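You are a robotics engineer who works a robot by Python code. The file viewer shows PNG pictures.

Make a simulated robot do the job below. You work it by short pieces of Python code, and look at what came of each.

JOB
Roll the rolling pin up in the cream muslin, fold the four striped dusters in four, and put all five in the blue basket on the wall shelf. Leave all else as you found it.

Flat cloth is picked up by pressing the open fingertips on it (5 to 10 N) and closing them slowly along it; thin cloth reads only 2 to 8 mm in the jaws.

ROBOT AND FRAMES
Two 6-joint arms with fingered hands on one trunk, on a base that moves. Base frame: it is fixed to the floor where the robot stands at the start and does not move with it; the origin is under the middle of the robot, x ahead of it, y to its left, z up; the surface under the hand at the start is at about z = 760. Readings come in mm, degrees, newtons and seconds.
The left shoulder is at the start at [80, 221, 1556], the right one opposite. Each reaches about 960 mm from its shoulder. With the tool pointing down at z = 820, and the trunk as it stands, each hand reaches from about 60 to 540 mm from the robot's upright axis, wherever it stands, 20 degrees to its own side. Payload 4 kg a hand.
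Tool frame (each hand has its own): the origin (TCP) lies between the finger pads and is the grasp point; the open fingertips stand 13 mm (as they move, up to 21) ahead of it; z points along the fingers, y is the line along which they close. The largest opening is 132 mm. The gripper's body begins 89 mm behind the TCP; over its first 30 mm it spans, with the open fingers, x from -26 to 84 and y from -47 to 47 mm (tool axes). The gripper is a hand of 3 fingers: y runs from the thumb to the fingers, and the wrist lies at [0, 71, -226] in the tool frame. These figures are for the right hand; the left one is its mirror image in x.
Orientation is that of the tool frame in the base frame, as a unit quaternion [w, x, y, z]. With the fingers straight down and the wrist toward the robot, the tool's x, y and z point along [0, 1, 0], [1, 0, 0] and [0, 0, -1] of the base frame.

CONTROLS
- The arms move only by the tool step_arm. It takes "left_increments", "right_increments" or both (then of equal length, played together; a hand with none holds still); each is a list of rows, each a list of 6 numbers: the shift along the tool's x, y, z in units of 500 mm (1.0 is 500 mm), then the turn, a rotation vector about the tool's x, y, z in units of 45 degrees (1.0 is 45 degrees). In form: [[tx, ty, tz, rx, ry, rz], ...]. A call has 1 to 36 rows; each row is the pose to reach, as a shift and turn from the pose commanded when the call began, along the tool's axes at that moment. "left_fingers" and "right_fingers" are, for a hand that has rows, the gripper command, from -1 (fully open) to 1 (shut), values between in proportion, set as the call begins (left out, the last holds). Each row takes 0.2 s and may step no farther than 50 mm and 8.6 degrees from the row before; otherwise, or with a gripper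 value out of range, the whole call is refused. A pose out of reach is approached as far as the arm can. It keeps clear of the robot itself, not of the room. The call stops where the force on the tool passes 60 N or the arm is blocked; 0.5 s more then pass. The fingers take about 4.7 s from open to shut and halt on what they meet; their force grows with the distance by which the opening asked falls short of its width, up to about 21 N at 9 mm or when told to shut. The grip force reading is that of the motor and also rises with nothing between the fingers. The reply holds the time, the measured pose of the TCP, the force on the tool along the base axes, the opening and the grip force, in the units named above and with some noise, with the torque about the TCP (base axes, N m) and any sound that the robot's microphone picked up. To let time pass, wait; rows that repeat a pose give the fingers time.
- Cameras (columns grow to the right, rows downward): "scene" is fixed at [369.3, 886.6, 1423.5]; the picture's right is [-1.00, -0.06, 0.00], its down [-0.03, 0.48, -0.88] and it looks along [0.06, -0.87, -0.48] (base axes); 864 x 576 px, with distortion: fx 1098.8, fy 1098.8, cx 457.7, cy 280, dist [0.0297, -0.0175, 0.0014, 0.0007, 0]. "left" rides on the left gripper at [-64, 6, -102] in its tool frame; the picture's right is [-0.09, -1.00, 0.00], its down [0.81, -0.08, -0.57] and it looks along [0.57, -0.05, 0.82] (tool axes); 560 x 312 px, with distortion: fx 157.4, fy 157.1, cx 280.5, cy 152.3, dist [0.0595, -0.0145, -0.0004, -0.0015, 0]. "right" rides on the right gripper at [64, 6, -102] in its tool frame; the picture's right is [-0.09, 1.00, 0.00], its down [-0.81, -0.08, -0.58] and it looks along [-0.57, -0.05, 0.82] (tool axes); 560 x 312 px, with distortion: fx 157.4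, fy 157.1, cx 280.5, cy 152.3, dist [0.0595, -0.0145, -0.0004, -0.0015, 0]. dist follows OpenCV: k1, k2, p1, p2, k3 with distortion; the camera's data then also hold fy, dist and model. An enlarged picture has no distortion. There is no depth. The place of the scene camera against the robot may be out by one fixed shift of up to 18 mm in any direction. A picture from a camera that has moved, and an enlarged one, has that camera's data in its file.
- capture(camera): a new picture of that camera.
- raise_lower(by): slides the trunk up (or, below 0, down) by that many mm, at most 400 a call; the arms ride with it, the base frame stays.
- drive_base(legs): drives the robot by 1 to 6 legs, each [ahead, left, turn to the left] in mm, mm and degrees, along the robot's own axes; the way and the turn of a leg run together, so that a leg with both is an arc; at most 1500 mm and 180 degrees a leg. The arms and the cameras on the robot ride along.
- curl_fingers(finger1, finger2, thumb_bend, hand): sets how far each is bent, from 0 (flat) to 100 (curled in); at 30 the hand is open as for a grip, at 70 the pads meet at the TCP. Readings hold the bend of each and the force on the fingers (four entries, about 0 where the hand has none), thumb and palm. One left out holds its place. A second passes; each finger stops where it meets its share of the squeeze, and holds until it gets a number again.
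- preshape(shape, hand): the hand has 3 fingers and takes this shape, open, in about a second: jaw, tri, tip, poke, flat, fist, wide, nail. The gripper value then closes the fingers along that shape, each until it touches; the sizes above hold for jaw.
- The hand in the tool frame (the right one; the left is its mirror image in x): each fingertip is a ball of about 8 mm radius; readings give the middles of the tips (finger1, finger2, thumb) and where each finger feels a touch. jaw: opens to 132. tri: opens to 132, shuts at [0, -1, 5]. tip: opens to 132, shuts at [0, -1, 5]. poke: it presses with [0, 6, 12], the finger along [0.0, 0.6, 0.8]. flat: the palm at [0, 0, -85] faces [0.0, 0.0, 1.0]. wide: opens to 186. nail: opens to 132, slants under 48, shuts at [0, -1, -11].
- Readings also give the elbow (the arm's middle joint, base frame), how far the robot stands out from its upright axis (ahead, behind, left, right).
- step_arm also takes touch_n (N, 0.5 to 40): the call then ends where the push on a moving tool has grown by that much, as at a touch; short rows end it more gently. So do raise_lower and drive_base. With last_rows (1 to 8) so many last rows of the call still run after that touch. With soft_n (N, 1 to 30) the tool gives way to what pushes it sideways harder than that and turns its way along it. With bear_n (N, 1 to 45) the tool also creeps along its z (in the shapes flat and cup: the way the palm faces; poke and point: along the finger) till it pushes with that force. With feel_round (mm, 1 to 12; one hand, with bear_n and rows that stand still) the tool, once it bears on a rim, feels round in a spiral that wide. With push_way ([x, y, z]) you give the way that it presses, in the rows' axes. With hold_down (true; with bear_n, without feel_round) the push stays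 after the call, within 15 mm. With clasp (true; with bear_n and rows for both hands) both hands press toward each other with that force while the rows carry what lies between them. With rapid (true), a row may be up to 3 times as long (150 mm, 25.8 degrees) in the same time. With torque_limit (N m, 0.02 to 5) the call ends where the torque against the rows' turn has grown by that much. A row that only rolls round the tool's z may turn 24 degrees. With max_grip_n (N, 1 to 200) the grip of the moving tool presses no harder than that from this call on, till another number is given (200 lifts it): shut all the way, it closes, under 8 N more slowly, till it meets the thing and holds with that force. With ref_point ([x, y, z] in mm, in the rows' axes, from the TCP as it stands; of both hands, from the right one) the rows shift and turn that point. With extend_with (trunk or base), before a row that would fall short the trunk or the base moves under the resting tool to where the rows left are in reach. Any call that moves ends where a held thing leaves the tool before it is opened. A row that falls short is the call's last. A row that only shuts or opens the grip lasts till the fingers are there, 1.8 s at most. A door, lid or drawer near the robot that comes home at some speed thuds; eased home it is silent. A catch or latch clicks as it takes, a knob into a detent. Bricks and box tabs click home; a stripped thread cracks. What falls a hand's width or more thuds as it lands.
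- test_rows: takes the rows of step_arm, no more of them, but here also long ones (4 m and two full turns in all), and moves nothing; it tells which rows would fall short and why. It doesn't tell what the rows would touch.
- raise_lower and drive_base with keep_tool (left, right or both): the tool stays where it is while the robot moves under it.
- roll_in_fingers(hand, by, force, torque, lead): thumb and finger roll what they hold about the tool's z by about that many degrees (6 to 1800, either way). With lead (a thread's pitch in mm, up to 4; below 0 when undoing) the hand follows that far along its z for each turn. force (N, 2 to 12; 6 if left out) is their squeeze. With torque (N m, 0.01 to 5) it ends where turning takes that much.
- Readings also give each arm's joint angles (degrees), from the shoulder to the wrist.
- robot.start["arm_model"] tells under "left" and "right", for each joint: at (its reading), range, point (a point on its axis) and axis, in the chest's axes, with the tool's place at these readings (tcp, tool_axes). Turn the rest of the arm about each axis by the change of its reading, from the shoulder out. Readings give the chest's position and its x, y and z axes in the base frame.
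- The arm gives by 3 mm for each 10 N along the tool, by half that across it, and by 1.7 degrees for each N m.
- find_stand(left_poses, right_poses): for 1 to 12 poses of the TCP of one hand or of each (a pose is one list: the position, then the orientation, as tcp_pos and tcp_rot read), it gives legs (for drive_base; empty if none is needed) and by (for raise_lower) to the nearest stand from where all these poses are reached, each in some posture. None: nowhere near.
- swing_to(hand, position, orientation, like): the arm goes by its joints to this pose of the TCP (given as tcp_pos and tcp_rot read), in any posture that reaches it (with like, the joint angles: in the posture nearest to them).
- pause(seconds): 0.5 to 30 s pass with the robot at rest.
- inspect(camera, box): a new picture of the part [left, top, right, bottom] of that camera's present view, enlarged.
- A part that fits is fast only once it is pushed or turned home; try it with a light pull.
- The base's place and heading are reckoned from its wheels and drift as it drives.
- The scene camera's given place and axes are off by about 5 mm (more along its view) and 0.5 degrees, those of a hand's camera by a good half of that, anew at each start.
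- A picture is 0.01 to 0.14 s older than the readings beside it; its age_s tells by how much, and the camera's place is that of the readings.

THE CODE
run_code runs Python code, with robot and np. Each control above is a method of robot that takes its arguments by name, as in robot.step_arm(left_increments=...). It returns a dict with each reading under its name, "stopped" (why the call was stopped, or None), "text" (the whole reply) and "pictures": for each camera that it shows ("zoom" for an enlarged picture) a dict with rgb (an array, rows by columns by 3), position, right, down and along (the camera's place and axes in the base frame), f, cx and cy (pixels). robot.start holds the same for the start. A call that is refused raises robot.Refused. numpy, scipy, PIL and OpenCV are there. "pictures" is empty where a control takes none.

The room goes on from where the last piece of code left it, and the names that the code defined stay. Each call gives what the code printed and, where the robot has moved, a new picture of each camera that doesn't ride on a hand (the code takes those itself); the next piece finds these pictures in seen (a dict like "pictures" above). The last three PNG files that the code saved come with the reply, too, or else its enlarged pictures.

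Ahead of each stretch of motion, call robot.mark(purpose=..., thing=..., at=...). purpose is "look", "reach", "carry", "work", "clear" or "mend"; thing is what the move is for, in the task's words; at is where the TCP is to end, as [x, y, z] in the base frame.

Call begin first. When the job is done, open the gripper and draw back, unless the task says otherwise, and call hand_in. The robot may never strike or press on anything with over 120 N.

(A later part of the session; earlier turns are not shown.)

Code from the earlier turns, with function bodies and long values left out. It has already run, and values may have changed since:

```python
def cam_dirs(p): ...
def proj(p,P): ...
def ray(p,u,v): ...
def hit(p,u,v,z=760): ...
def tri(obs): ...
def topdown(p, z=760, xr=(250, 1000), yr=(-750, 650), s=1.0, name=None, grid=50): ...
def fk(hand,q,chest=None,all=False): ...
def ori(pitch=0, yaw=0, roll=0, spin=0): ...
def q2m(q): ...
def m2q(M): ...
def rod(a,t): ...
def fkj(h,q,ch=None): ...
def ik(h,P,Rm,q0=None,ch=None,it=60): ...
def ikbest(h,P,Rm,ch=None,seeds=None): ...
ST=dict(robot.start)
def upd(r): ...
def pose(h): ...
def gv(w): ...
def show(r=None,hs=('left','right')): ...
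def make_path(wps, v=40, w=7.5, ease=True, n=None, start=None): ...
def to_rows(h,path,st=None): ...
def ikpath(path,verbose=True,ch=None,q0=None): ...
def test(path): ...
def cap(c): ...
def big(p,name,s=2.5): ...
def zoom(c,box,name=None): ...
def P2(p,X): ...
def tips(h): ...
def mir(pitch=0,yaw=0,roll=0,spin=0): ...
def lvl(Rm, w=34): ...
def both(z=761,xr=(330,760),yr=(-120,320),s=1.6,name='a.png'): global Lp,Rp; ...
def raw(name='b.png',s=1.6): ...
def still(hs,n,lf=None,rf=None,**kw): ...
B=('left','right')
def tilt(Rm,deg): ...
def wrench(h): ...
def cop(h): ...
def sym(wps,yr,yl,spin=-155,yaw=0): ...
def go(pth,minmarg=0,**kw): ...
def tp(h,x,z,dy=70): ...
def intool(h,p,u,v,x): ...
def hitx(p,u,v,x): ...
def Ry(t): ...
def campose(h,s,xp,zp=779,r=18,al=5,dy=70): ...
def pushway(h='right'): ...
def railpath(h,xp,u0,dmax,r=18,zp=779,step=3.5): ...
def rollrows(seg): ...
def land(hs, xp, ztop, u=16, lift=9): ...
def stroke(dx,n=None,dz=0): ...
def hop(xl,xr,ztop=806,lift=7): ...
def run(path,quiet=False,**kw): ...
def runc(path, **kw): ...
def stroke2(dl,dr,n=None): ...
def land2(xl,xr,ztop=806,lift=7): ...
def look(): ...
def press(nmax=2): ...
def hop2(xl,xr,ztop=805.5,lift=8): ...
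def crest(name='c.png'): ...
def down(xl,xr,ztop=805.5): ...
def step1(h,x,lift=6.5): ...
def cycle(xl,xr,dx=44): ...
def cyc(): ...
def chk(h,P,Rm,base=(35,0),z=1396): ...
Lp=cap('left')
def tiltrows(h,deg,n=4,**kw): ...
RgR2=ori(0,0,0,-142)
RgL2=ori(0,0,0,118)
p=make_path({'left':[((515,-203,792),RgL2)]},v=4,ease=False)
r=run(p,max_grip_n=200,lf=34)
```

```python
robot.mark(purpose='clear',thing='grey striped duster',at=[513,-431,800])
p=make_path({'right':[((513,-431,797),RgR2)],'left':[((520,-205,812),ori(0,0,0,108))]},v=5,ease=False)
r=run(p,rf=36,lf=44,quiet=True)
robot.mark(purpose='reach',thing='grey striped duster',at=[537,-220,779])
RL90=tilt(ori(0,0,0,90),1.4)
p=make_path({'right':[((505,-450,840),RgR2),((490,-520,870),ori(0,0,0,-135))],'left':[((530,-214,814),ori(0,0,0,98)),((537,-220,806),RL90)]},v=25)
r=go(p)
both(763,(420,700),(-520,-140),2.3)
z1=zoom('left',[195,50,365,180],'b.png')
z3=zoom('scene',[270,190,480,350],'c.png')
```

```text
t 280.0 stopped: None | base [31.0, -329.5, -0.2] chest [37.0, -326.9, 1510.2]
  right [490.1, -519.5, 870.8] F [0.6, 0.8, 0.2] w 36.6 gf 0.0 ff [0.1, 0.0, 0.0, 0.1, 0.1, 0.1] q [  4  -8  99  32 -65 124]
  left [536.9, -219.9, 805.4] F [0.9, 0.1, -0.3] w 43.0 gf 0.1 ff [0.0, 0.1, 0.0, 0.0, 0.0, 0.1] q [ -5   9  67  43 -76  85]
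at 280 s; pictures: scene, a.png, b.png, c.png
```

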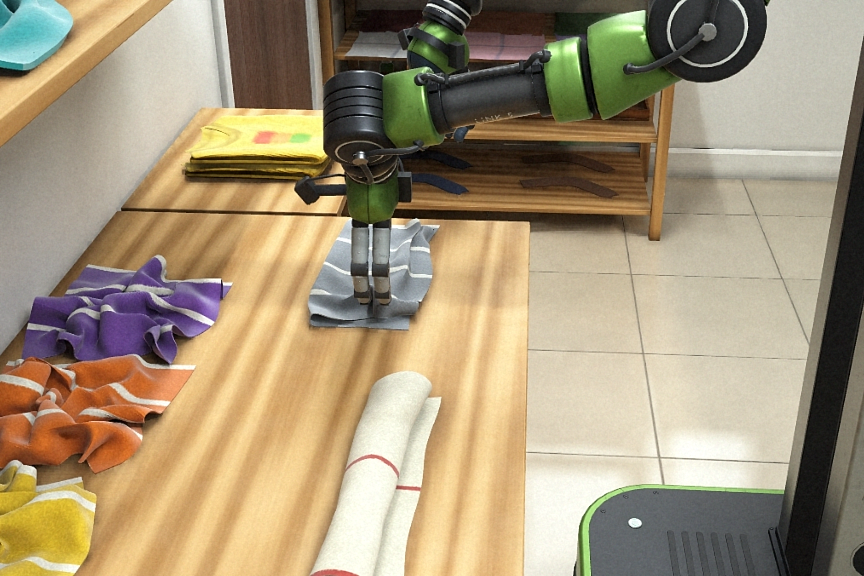

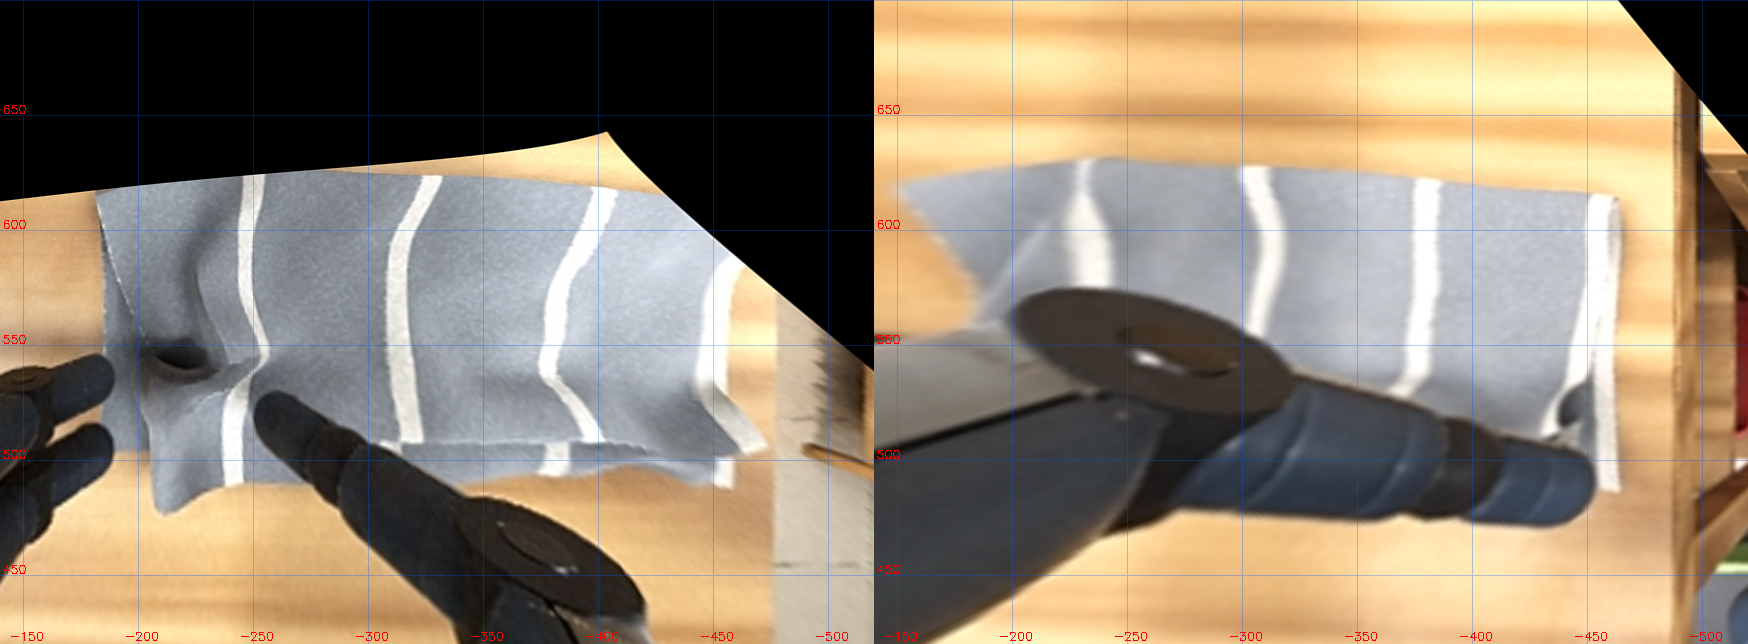

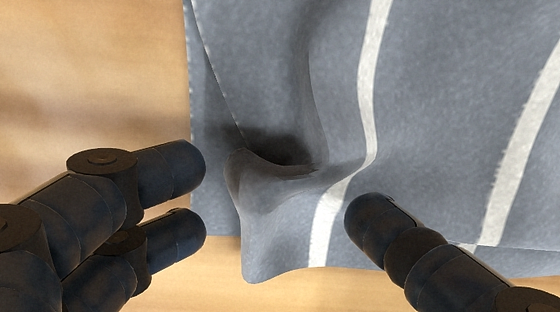

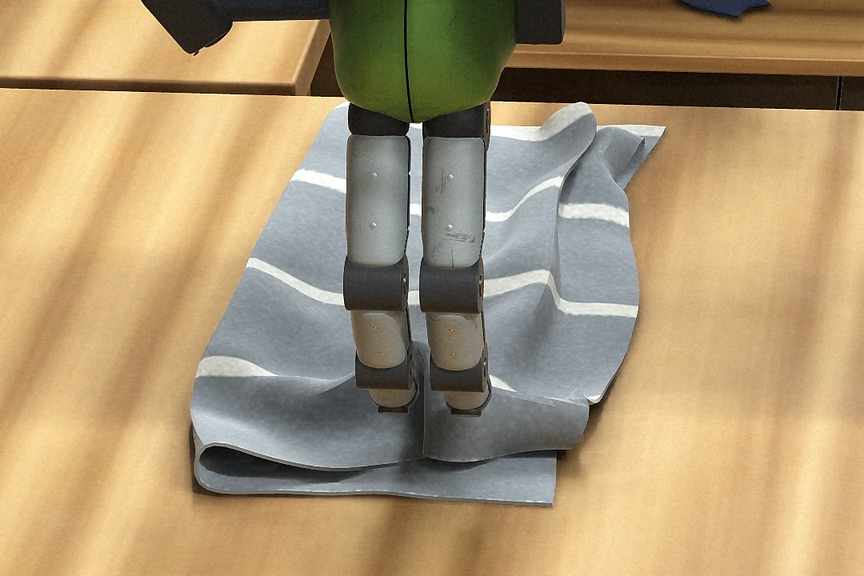

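```python
p=make_path({'left':[((538,-221,779),RL90)]},v=12,ease=False)
r=run(p,quiet=True)
Z0={h:wrench(h) for h in B}; print(Z0['left'])
r=still(['left'],5,bear_n=9); print(cop('left'),tips('left').round(1),ST['left_touch'])
z1=zoom('left',[195,50,365,180],'b.png')
z3=zoom('scene',[290,230,470,350],'c.png')
```

```text
(array([ 0.5, -0.3, -0.3]), array([ 0.05,  0.07, -0.02]))
t 282.2 stopped: None | base [31.0, -329.5, -0.2] chest [35.3, -327.0, 1510.3]
  left [538.4, -221.3, 774.9] F [-2.0, 0.9, 10.2] w 44.2 gf 0.0 ff [0.1, 0.1, 0.0, 0.0, 0.0, 0.1] q [ -5  12  58  44 -71  81]
{'f': array([  2.5,   1. , -10.5]), 'm': array([-0.28 ,  0.078, -0.061]), 'y': np.float64(25.4), 'x': np.float64(4.3)} [[ 549.8 -192.3  769.1]
 [ 526.2 -192.2  769.4]
 [ 538.5 -252.4  771.8]] [None, None, [-4.2, -11.3, 14.9]]
at 282 s; pictures: scene, b.png, c.png
```

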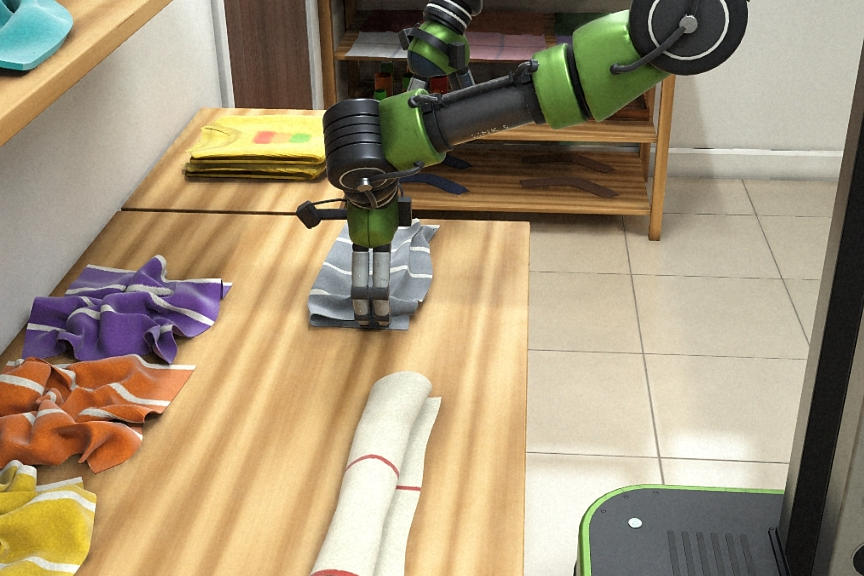

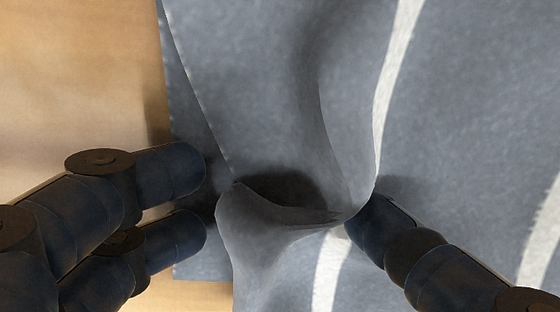

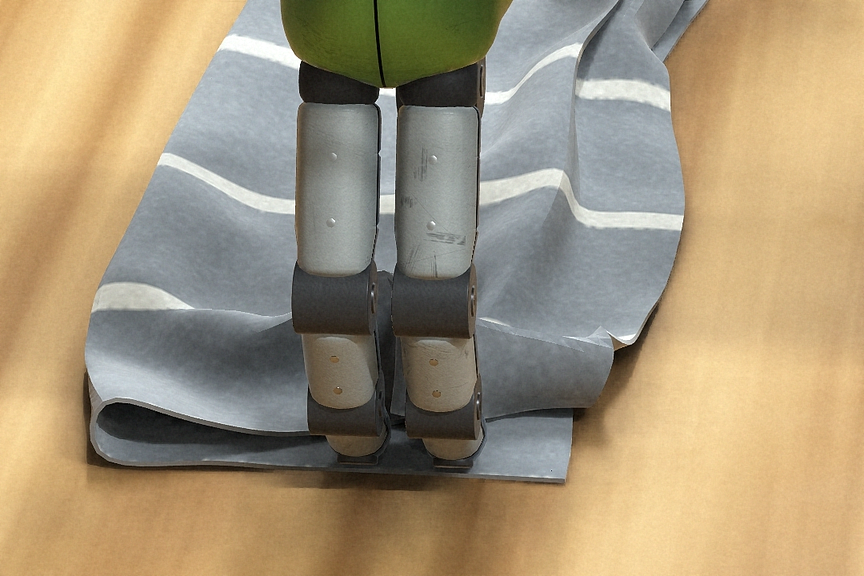

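```python
r=tiltrows('left',-0.9,n=3,bear_n=9)
```

```text
t 283.1 stopped: None | base [31.0, -329.5, -0.2] chest [35.6, -327.1, 1510.3]
  left [538.5, -221.8, 775.0] F [-1.7, 0.9, 9.2] w 43.8 gf 0.1 ff [0.1, 0.0, 0.1, 0.0, 0.0, 0.0] q [ -6  12  58  43 -71  81]
{'f': array([ 2.2,  1.2, -9.5]), 'm': array([ 0.01, -0.02, -0.06]), 'y': np.float64(-2.7), 'x': np.float64(-5.1)} [769.9 769.9 771.5]
at 283 s; pictures: scene
```

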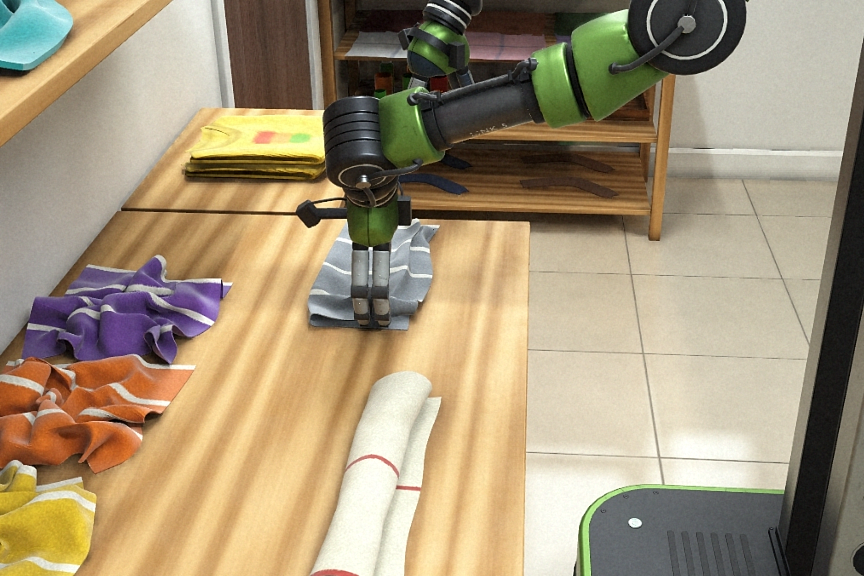

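```python
r=still(['left'],7,lf=0,bear_n=9); print(cop('left'),ST['left_fingertips'])
both(763,(420,700),(-520,-140),2.3)
z1=zoom('left',[195,50,365,180],'b.png')
z3=zoom('scene',[290,230,470,350],'c.png')
```

```text
t 287.1 stopped: None | base [31.0, -329.5, -0.2] chest [35.6, -327.1, 1510.2]
  left [539.4, -222.4, 774.3] F [-0.7, 0.2, 8.9] w 3.3 gf 20.9 ff [0.1, 0.1, 0.1, 0.1, 0.0, 0.0] q [ -6  12  58  43 -71  81]
{'f': array([ 1.2,  0.4, -9.2]), 'm': array([ 0.24 , -0.041, -0.03 ]), 'y': np.float64(-26.6), 'x': np.float64(-6.1)} [[-12.5, 2.5, 4.8], [12.3, 2.6, 5.0], [-0.1, -14.5, 2.9]]
at 287 s; pictures: scene, a.png, b.png, c.png
```

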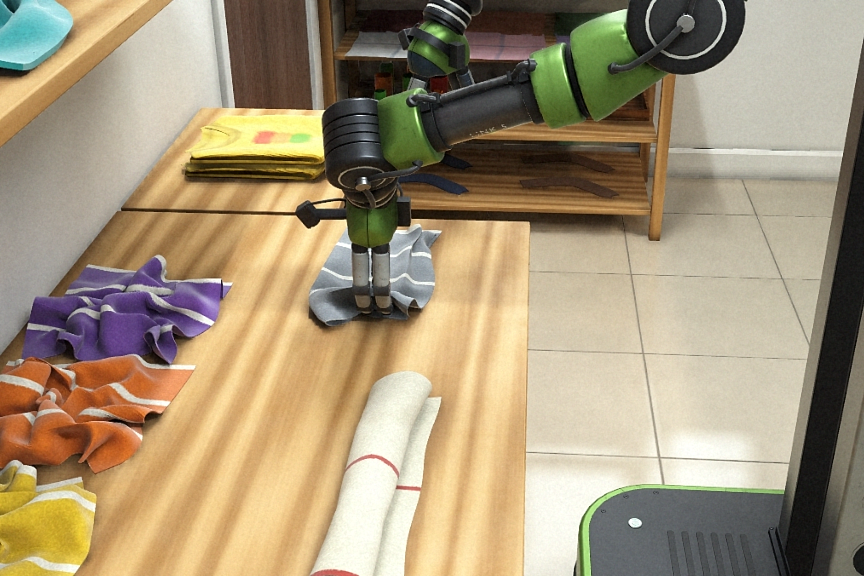

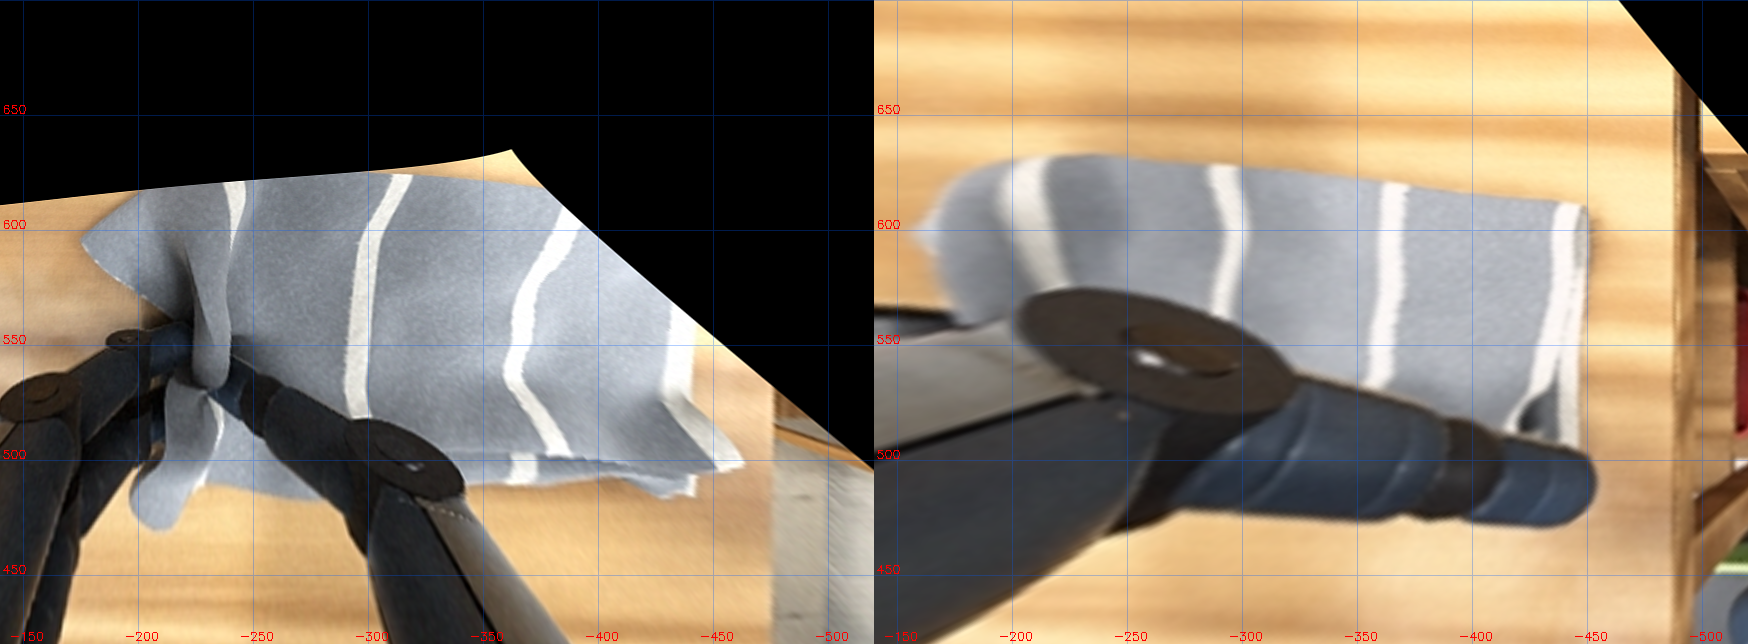

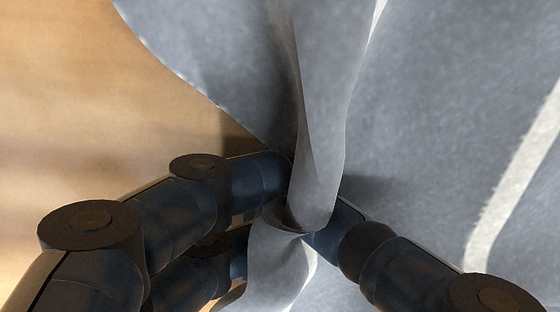

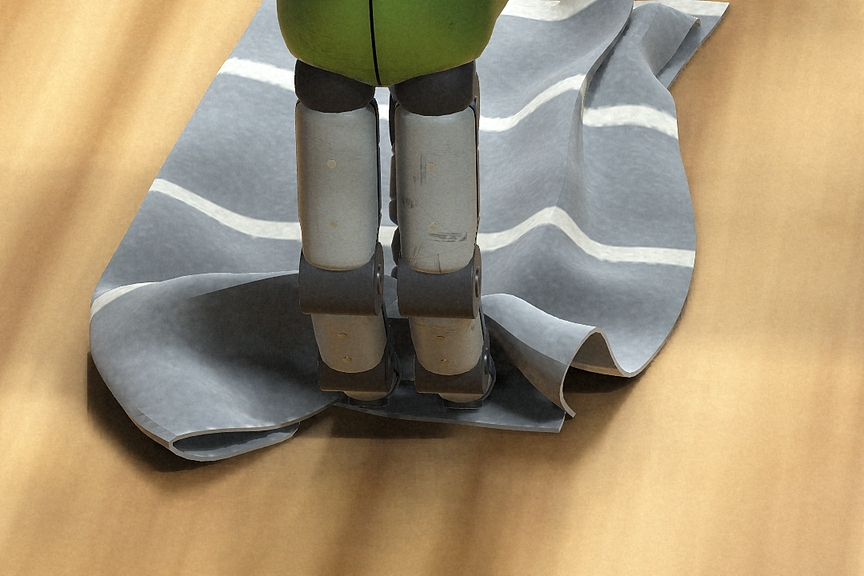

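```python
robot.mark(purpose='work',thing='grey striped duster',at=[527,-385,800])
RL=ori(0,0,0,88)
p=make_path({'left':[((538,-228,800),RL),((535,-262,840),RL),((532,-305,858),RL)]},v=16)
r=runc(p); show(r,['left'])
both(763,(420,700),(-520,-140),2.3); raw()
z3=zoom('scene',[280,190,480,340],'c.png')
```

```text
t 289.7 stopped: None | base [31.0, -329.5, -0.2] chest [36.9, -327.1, 1510.2]
  left [531.1, -304.4, 854.0] F [0.7, 0.7, -0.9] w 3.1 gf 20.8 ff [0.0, 0.0, 0.1, 0.1, 0.0, 0.1] q [-17   9  76  39 -77  99]
at 291 s; pictures: scene, a.png, b.png, c.png
```

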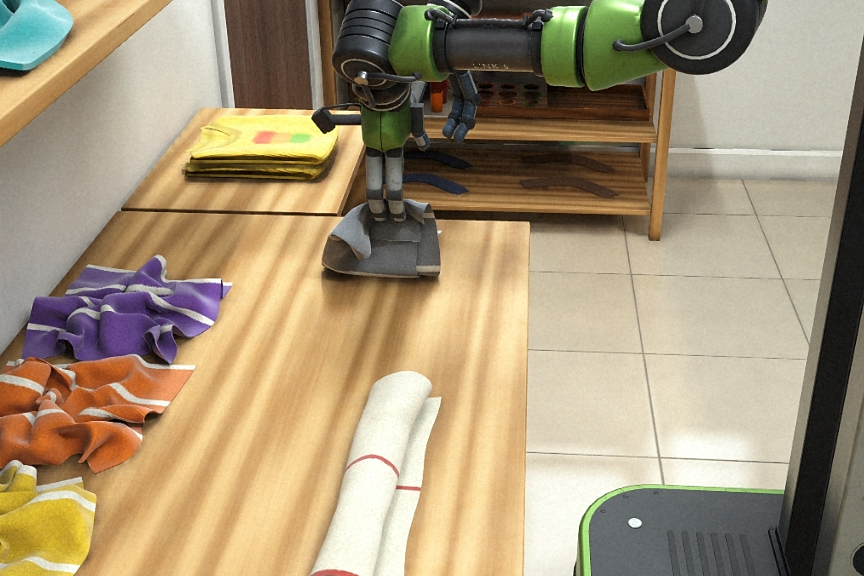

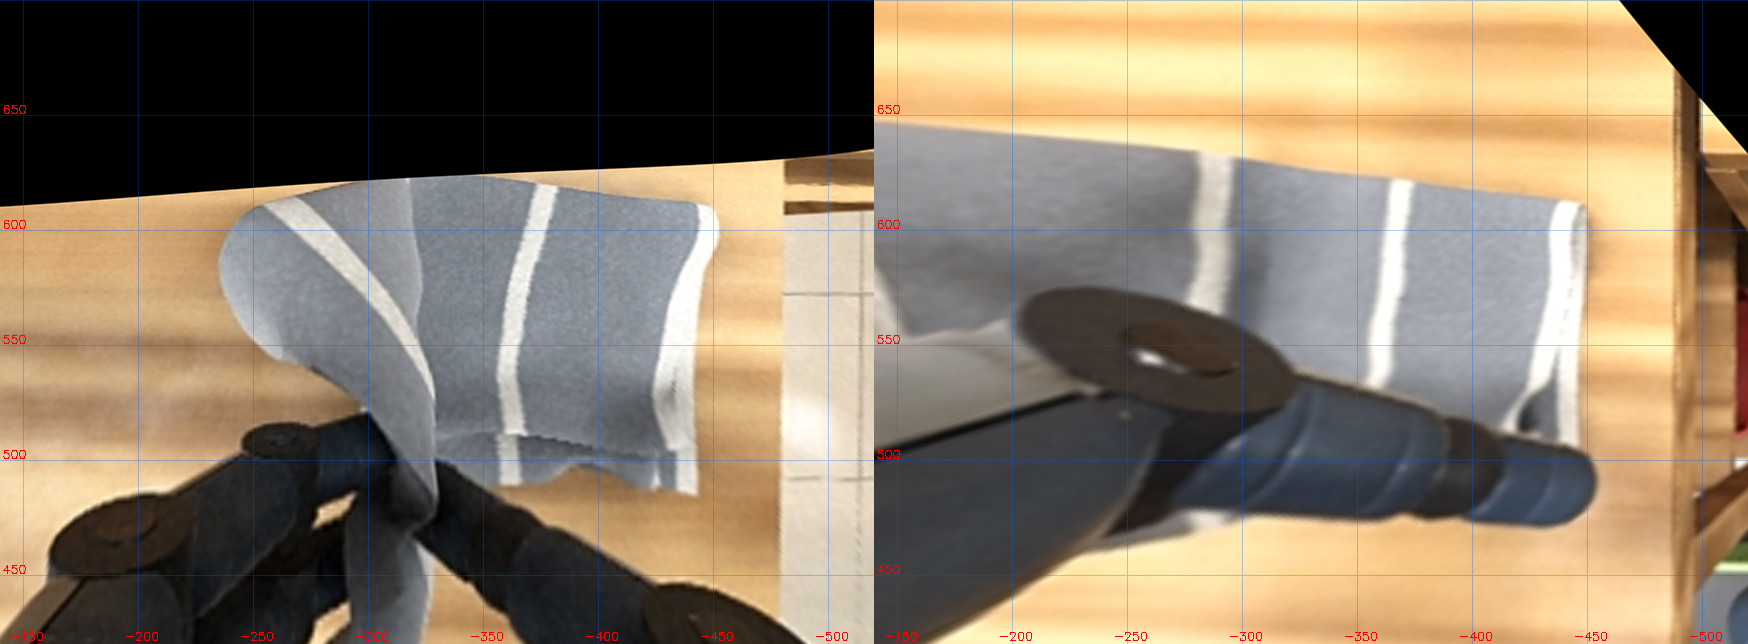

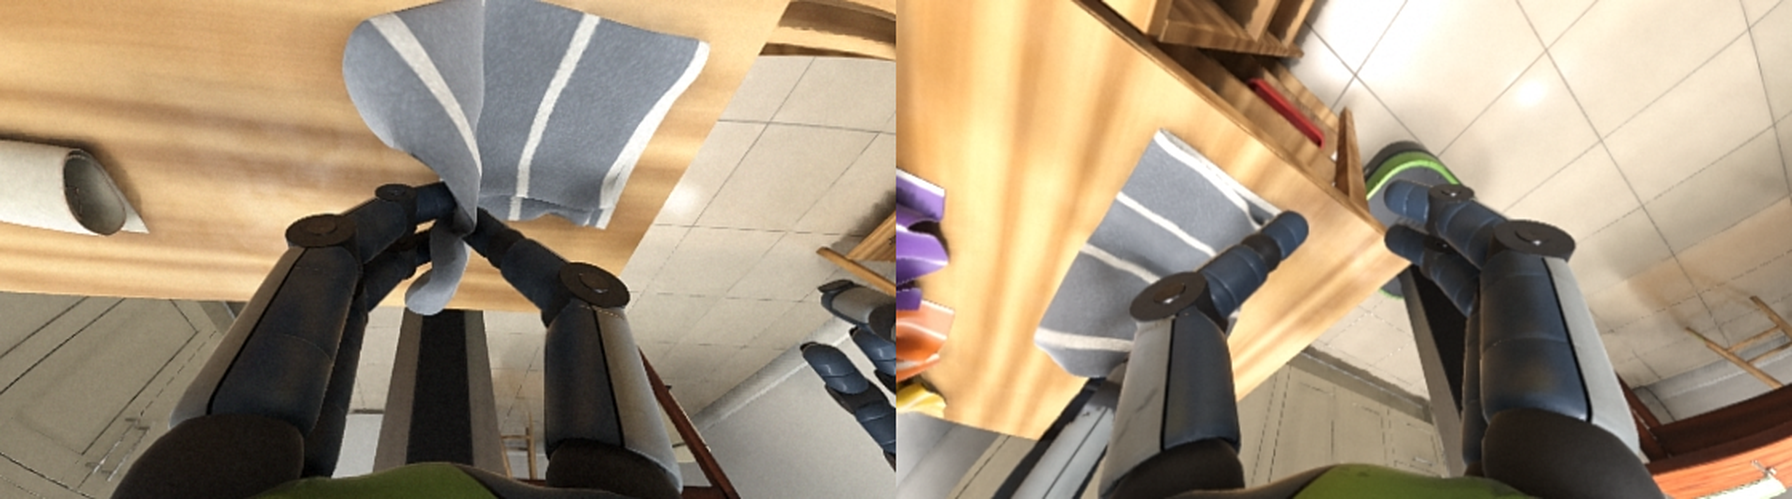

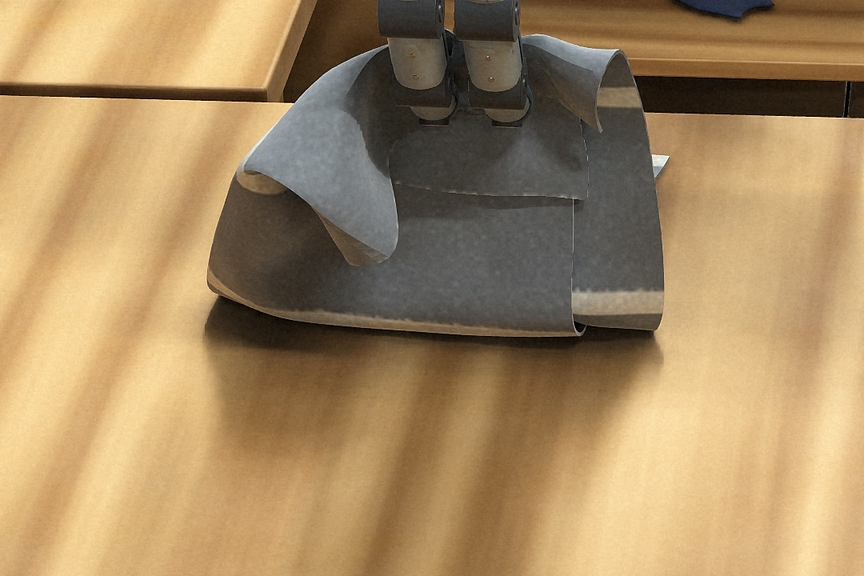

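```python
RLa=ori(0,0,12,88); RLb=ori(0,0,25,88)
p=make_path({'left':[((530,-345,838),RLa),((529,-378,803),RLb)],'right':[((490,-580,880),ori(0,0,0,-135)),((490,-620,885),ori(0,0,0,-135))]},v=[20,14])
r=go(p)
both(775,(420,700),(-520,-220),2.6); raw()
z3=zoom('scene',[290,180,480,310],'c.png')
```

```text
t 294.0 stopped: None | base [31.0, -329.5, -0.2] chest [37.3, -328.2, 1510.2]
  left [528.7, -378.4, 803.5] F [0.7, -0.4, -1.5] w 3.1 gf 21.4 ff [0.1, 0.0, 0.0, 0.0, 0.0, 0.0] q [-36  28  42  15 -62 118]
  right [490.0, -620.1, 885.3] F [0.5, 0.6, 0.1] w 36.6 gf 0.1 ff [0.1, 0.0, 0.1, 0.1, 0.1, 0.0] q [ 20  -5  98  37 -76 111]
at 295 s; pictures: scene, a.png, b.png, c.png
```

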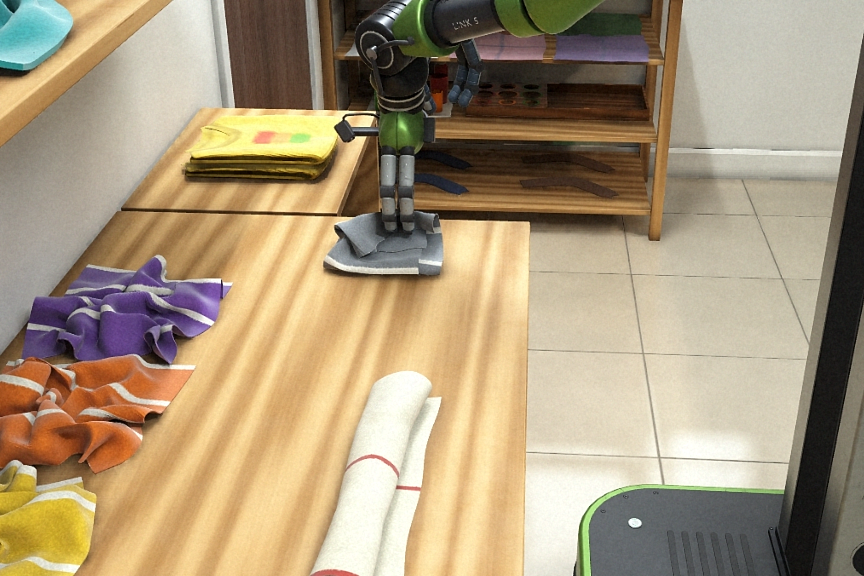

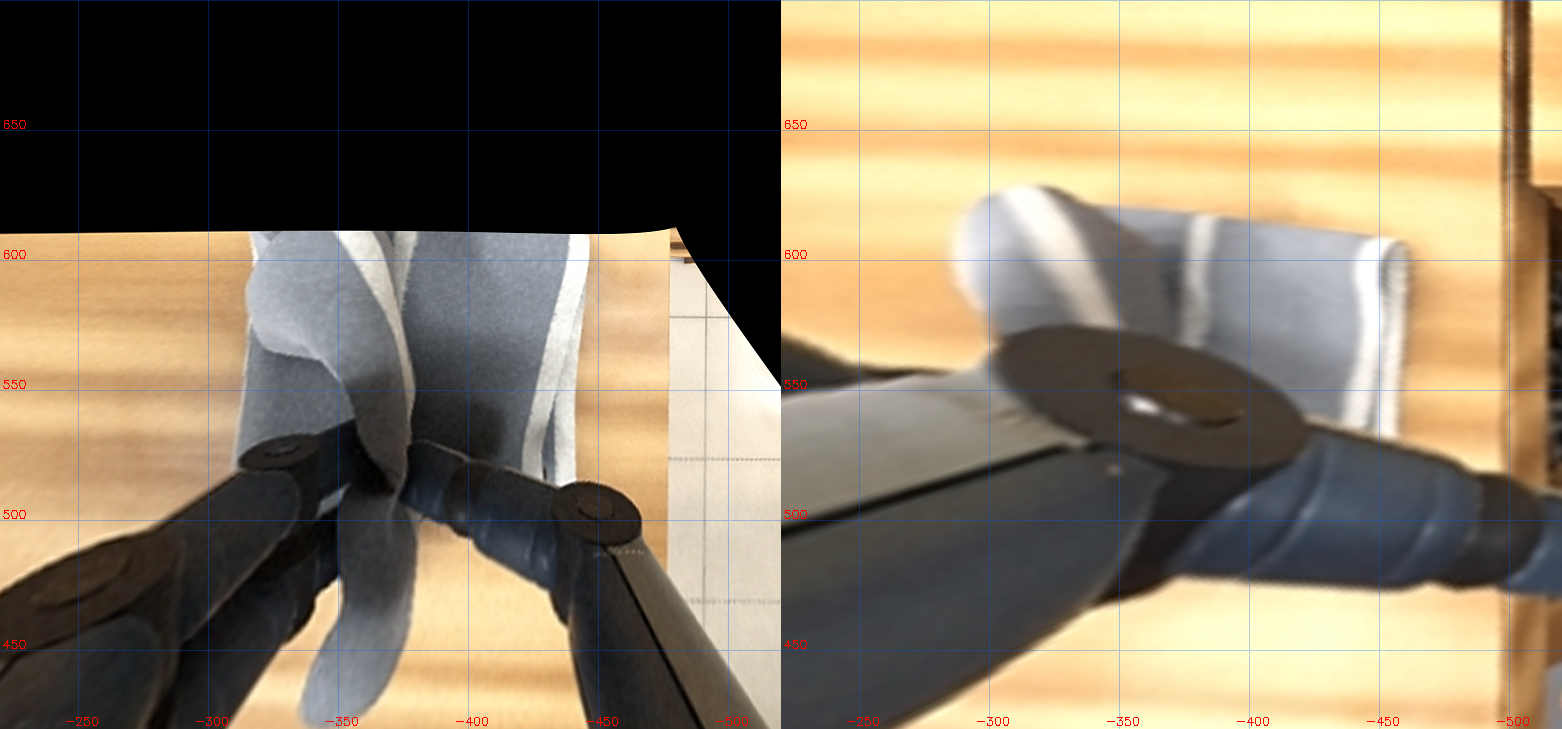

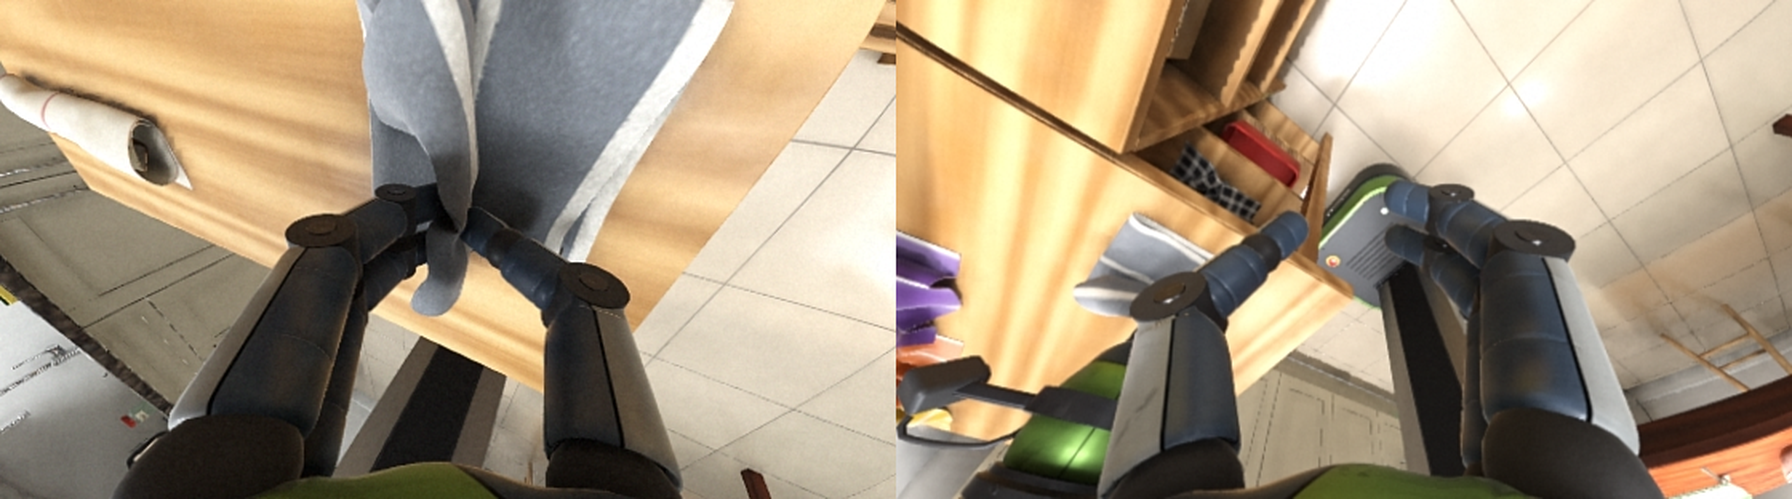

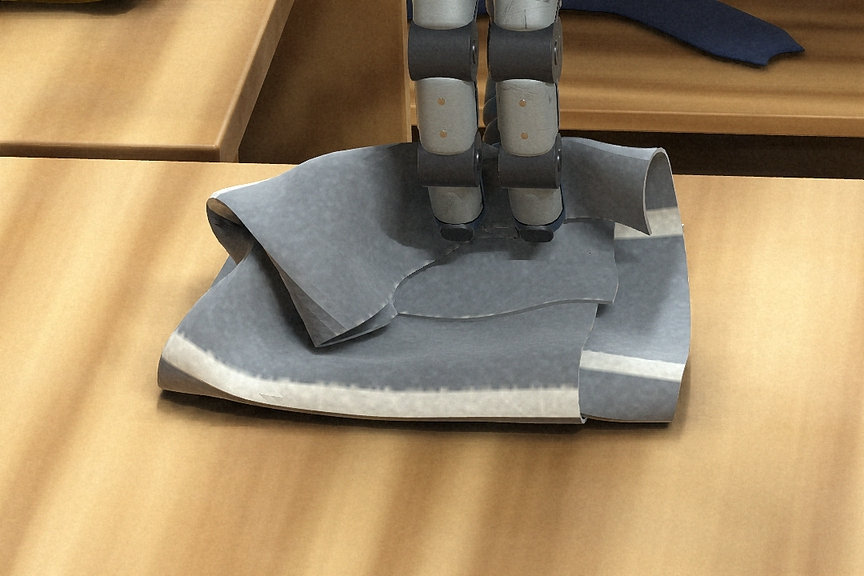

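```python
robot.mark(purpose='clear',thing='grey striped duster',at=[529,-385,845])
p=make_path({'left':[((529,-381,808),RLb),((529,-385,845),ori(0,0,15,88))]},v=[2.5,14],ease=False)
r=run(p,lf=44)
both(775,(420,700),(-520,-220),2.6); raw()
z3=zoom('scene',[290,180,480,310],'c.png')
```

```text
t 296.7 stopped: None | base [31.0, -329.5, -0.2] chest [36.9, -327.7, 1510.2]
  left [528.2, -384.4, 844.9] F [0.6, -0.2, -1.5] w 44.5 gf 0.1 ff [0.0, 0.0, 0.1, 0.0, 0.0, 0.1] q [-33  19  63  23 -70 115]
at 297 s; pictures: scene, a.png, b.png, c.png
```

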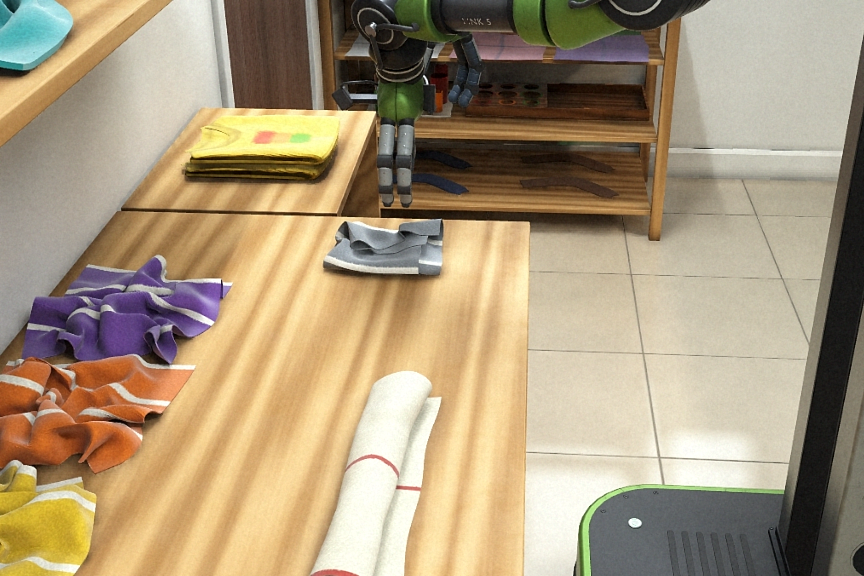

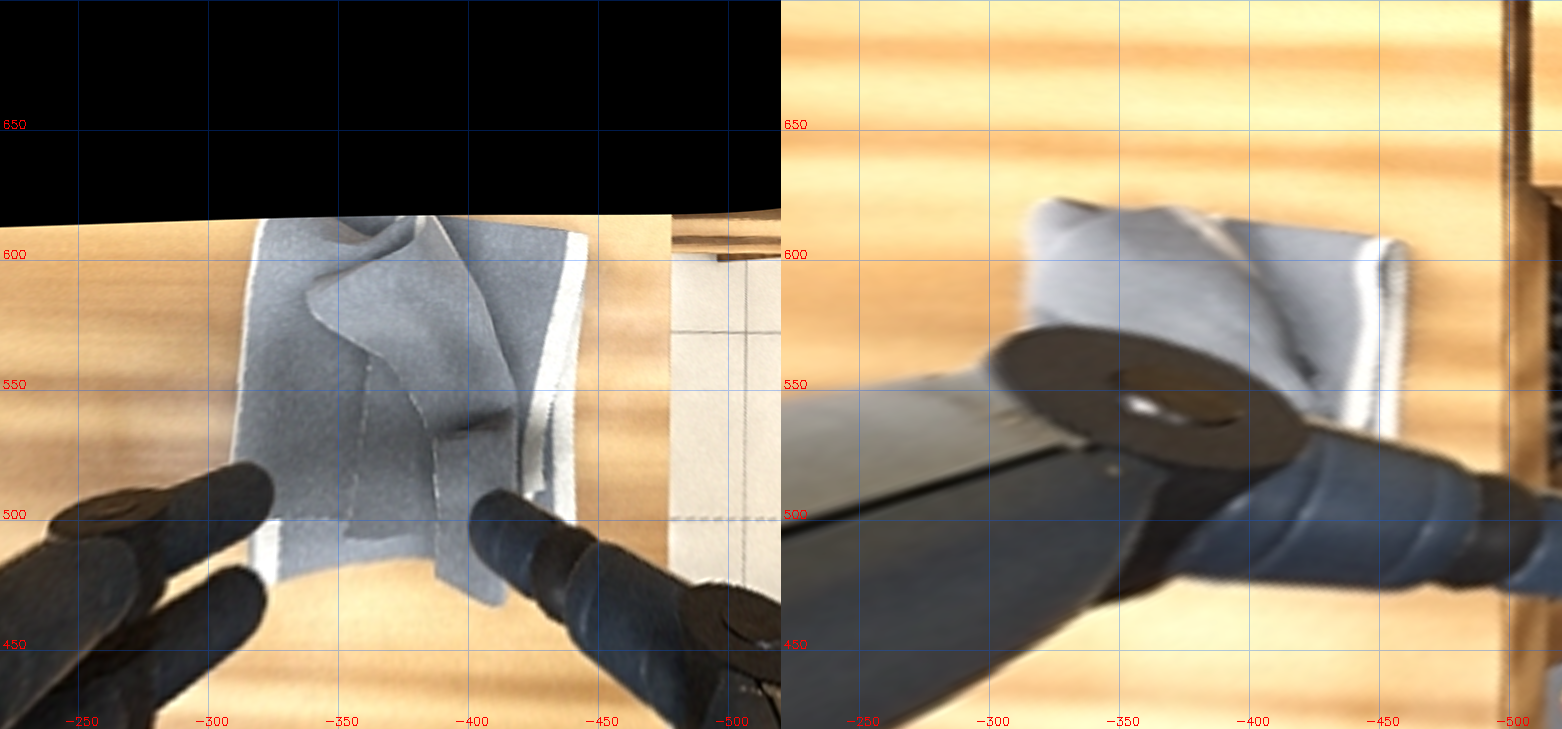

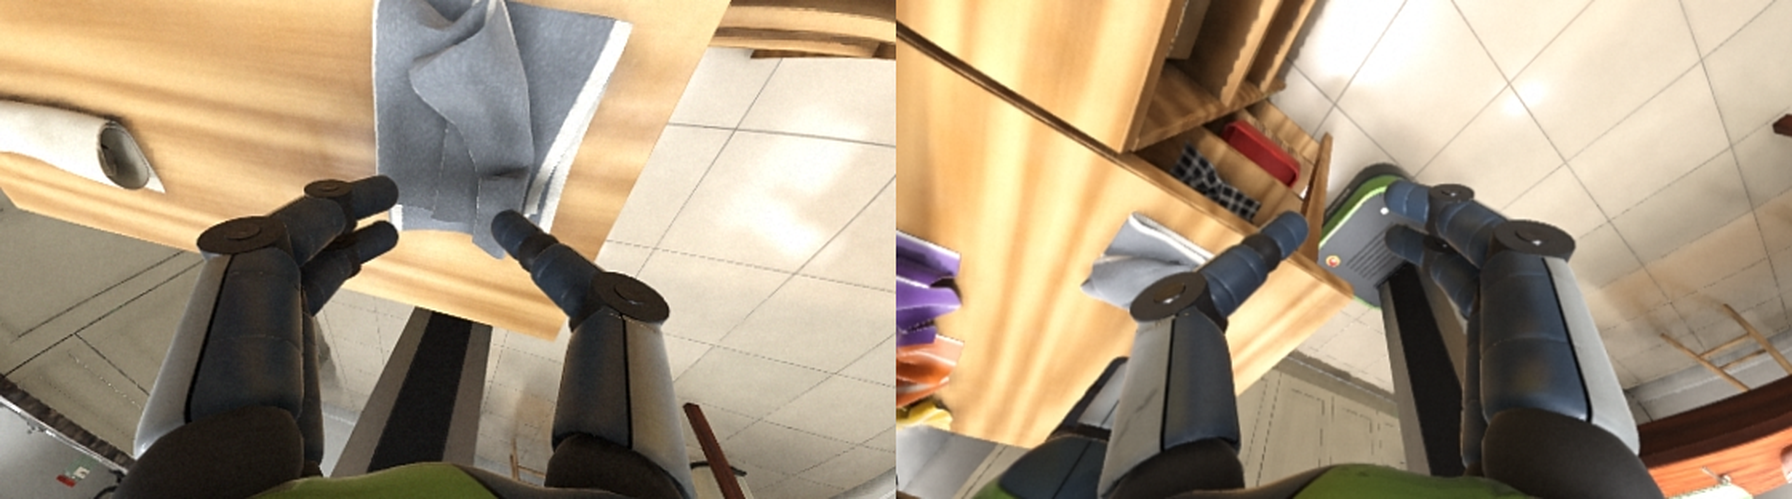

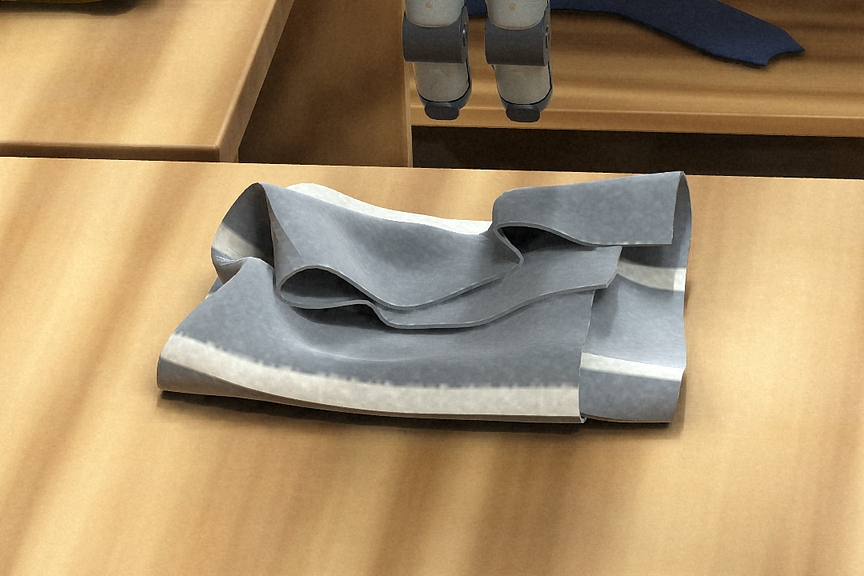

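```python
zl=zoom('left',[215,0,385,170],'b.png')
print(z3['rgb'].shape, zl['rgb'].shape)
```

```text
(576, 864, 3) (312, 560, 3)
at 297 s; pictures: b.png
```

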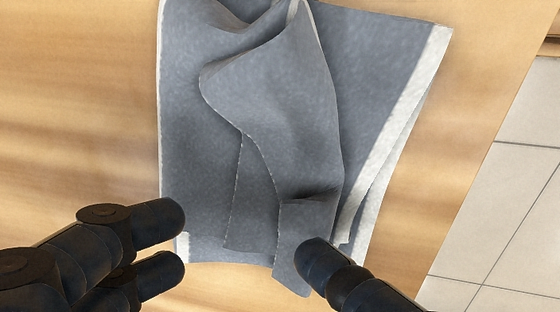

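```python
for nm,a,b in (('outer corner',(611,283),(224,248)),('inner corner',(672,243),(272,277)),('inner fold near',(684,173),(309,294)),('tube tip',(281,292),(199,78)),('junction',(375,304),(240,133)),('far fold',(261,183),(303,2)),('crease near',(583,400),(175,232))):
    P,e=tri([(z3,*a),(zl,*b)]); print(nm,P.round(1),np.round(e,1))
print(hit(z3,160,388,763),hit(z3,583,421,762),hit(z3,680,421,763))
print(hit(Lp,631/1.6,22/1.6,765))
```

```text
outer corner [ 493.8 -357.6  785.5] [4.7 4.7]
inner corner [ 477.9 -390.1  782.7] [4. 4.]
inner fold near [ 476.6 -415.6  792.5] [4.7 4.7]
tube tip [ 585.6 -344.6  788.8] [2.2 2.2]
junction [ 561.8 -362.   776.3] [2.7 2.7]
far fold [ 604.  -390.3  802. ] [8.5 8.5]
crease near [ 495.1 -316.4  771.4] [1.1 1.1]
[ 617.77022439 -332.40082989  763.        ] [ 494.81334694 -322.2056703   762.        ] [ 467.15754081 -322.12589002  763.        ]
[ 611.42985194 -447.31599689  765.        ]
at 297 s; pictures: none, as the robot has not moved
```

```python
robot.mark(purpose='mend',thing='grey striped duster',at=[563,-480,823])
Rsc=ori(0,0,-30,88)
off=Rsc@np.array([0,43,5.])
T=lambda x,y,z:np.array([x,y,z])-off
p=make_path({'left':[(T(563,-322,802),Rsc),(T(563,-327,786),Rsc)]},v=[25,8])
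r=go(p,lf=70); print(tips('left').round(1),ST['left_fingertips'])
z3=zoom('scene',[290,180,480,310],'c.png'); zl=zoom('left',[165,20,385,190],'b.png')
```

```text
t 299.3 stopped: None | base [31.0, -329.5, -0.2] chest [37.5, -327.3, 1510.2]
  left [562.4, -361.8, 811.2] F [0.5, 0.8, 0.2] w 68.8 gf 0.1 ff [0.0, 0.0, 0.0, 0.0, 0.0, 0.0] q [-10  23  37  77 -72  62]
[[ 575.3 -328.8  785.7]
 [ 551.7 -327.2  785.4]
 [ 560.8 -402.3  829. ]] [[-11.6, 41.7, 5.6], [12.0, 42.5, 5.0], [0.2, -44.0, 4.8]]
at 299 s; pictures: scene, c.png, b.png
```

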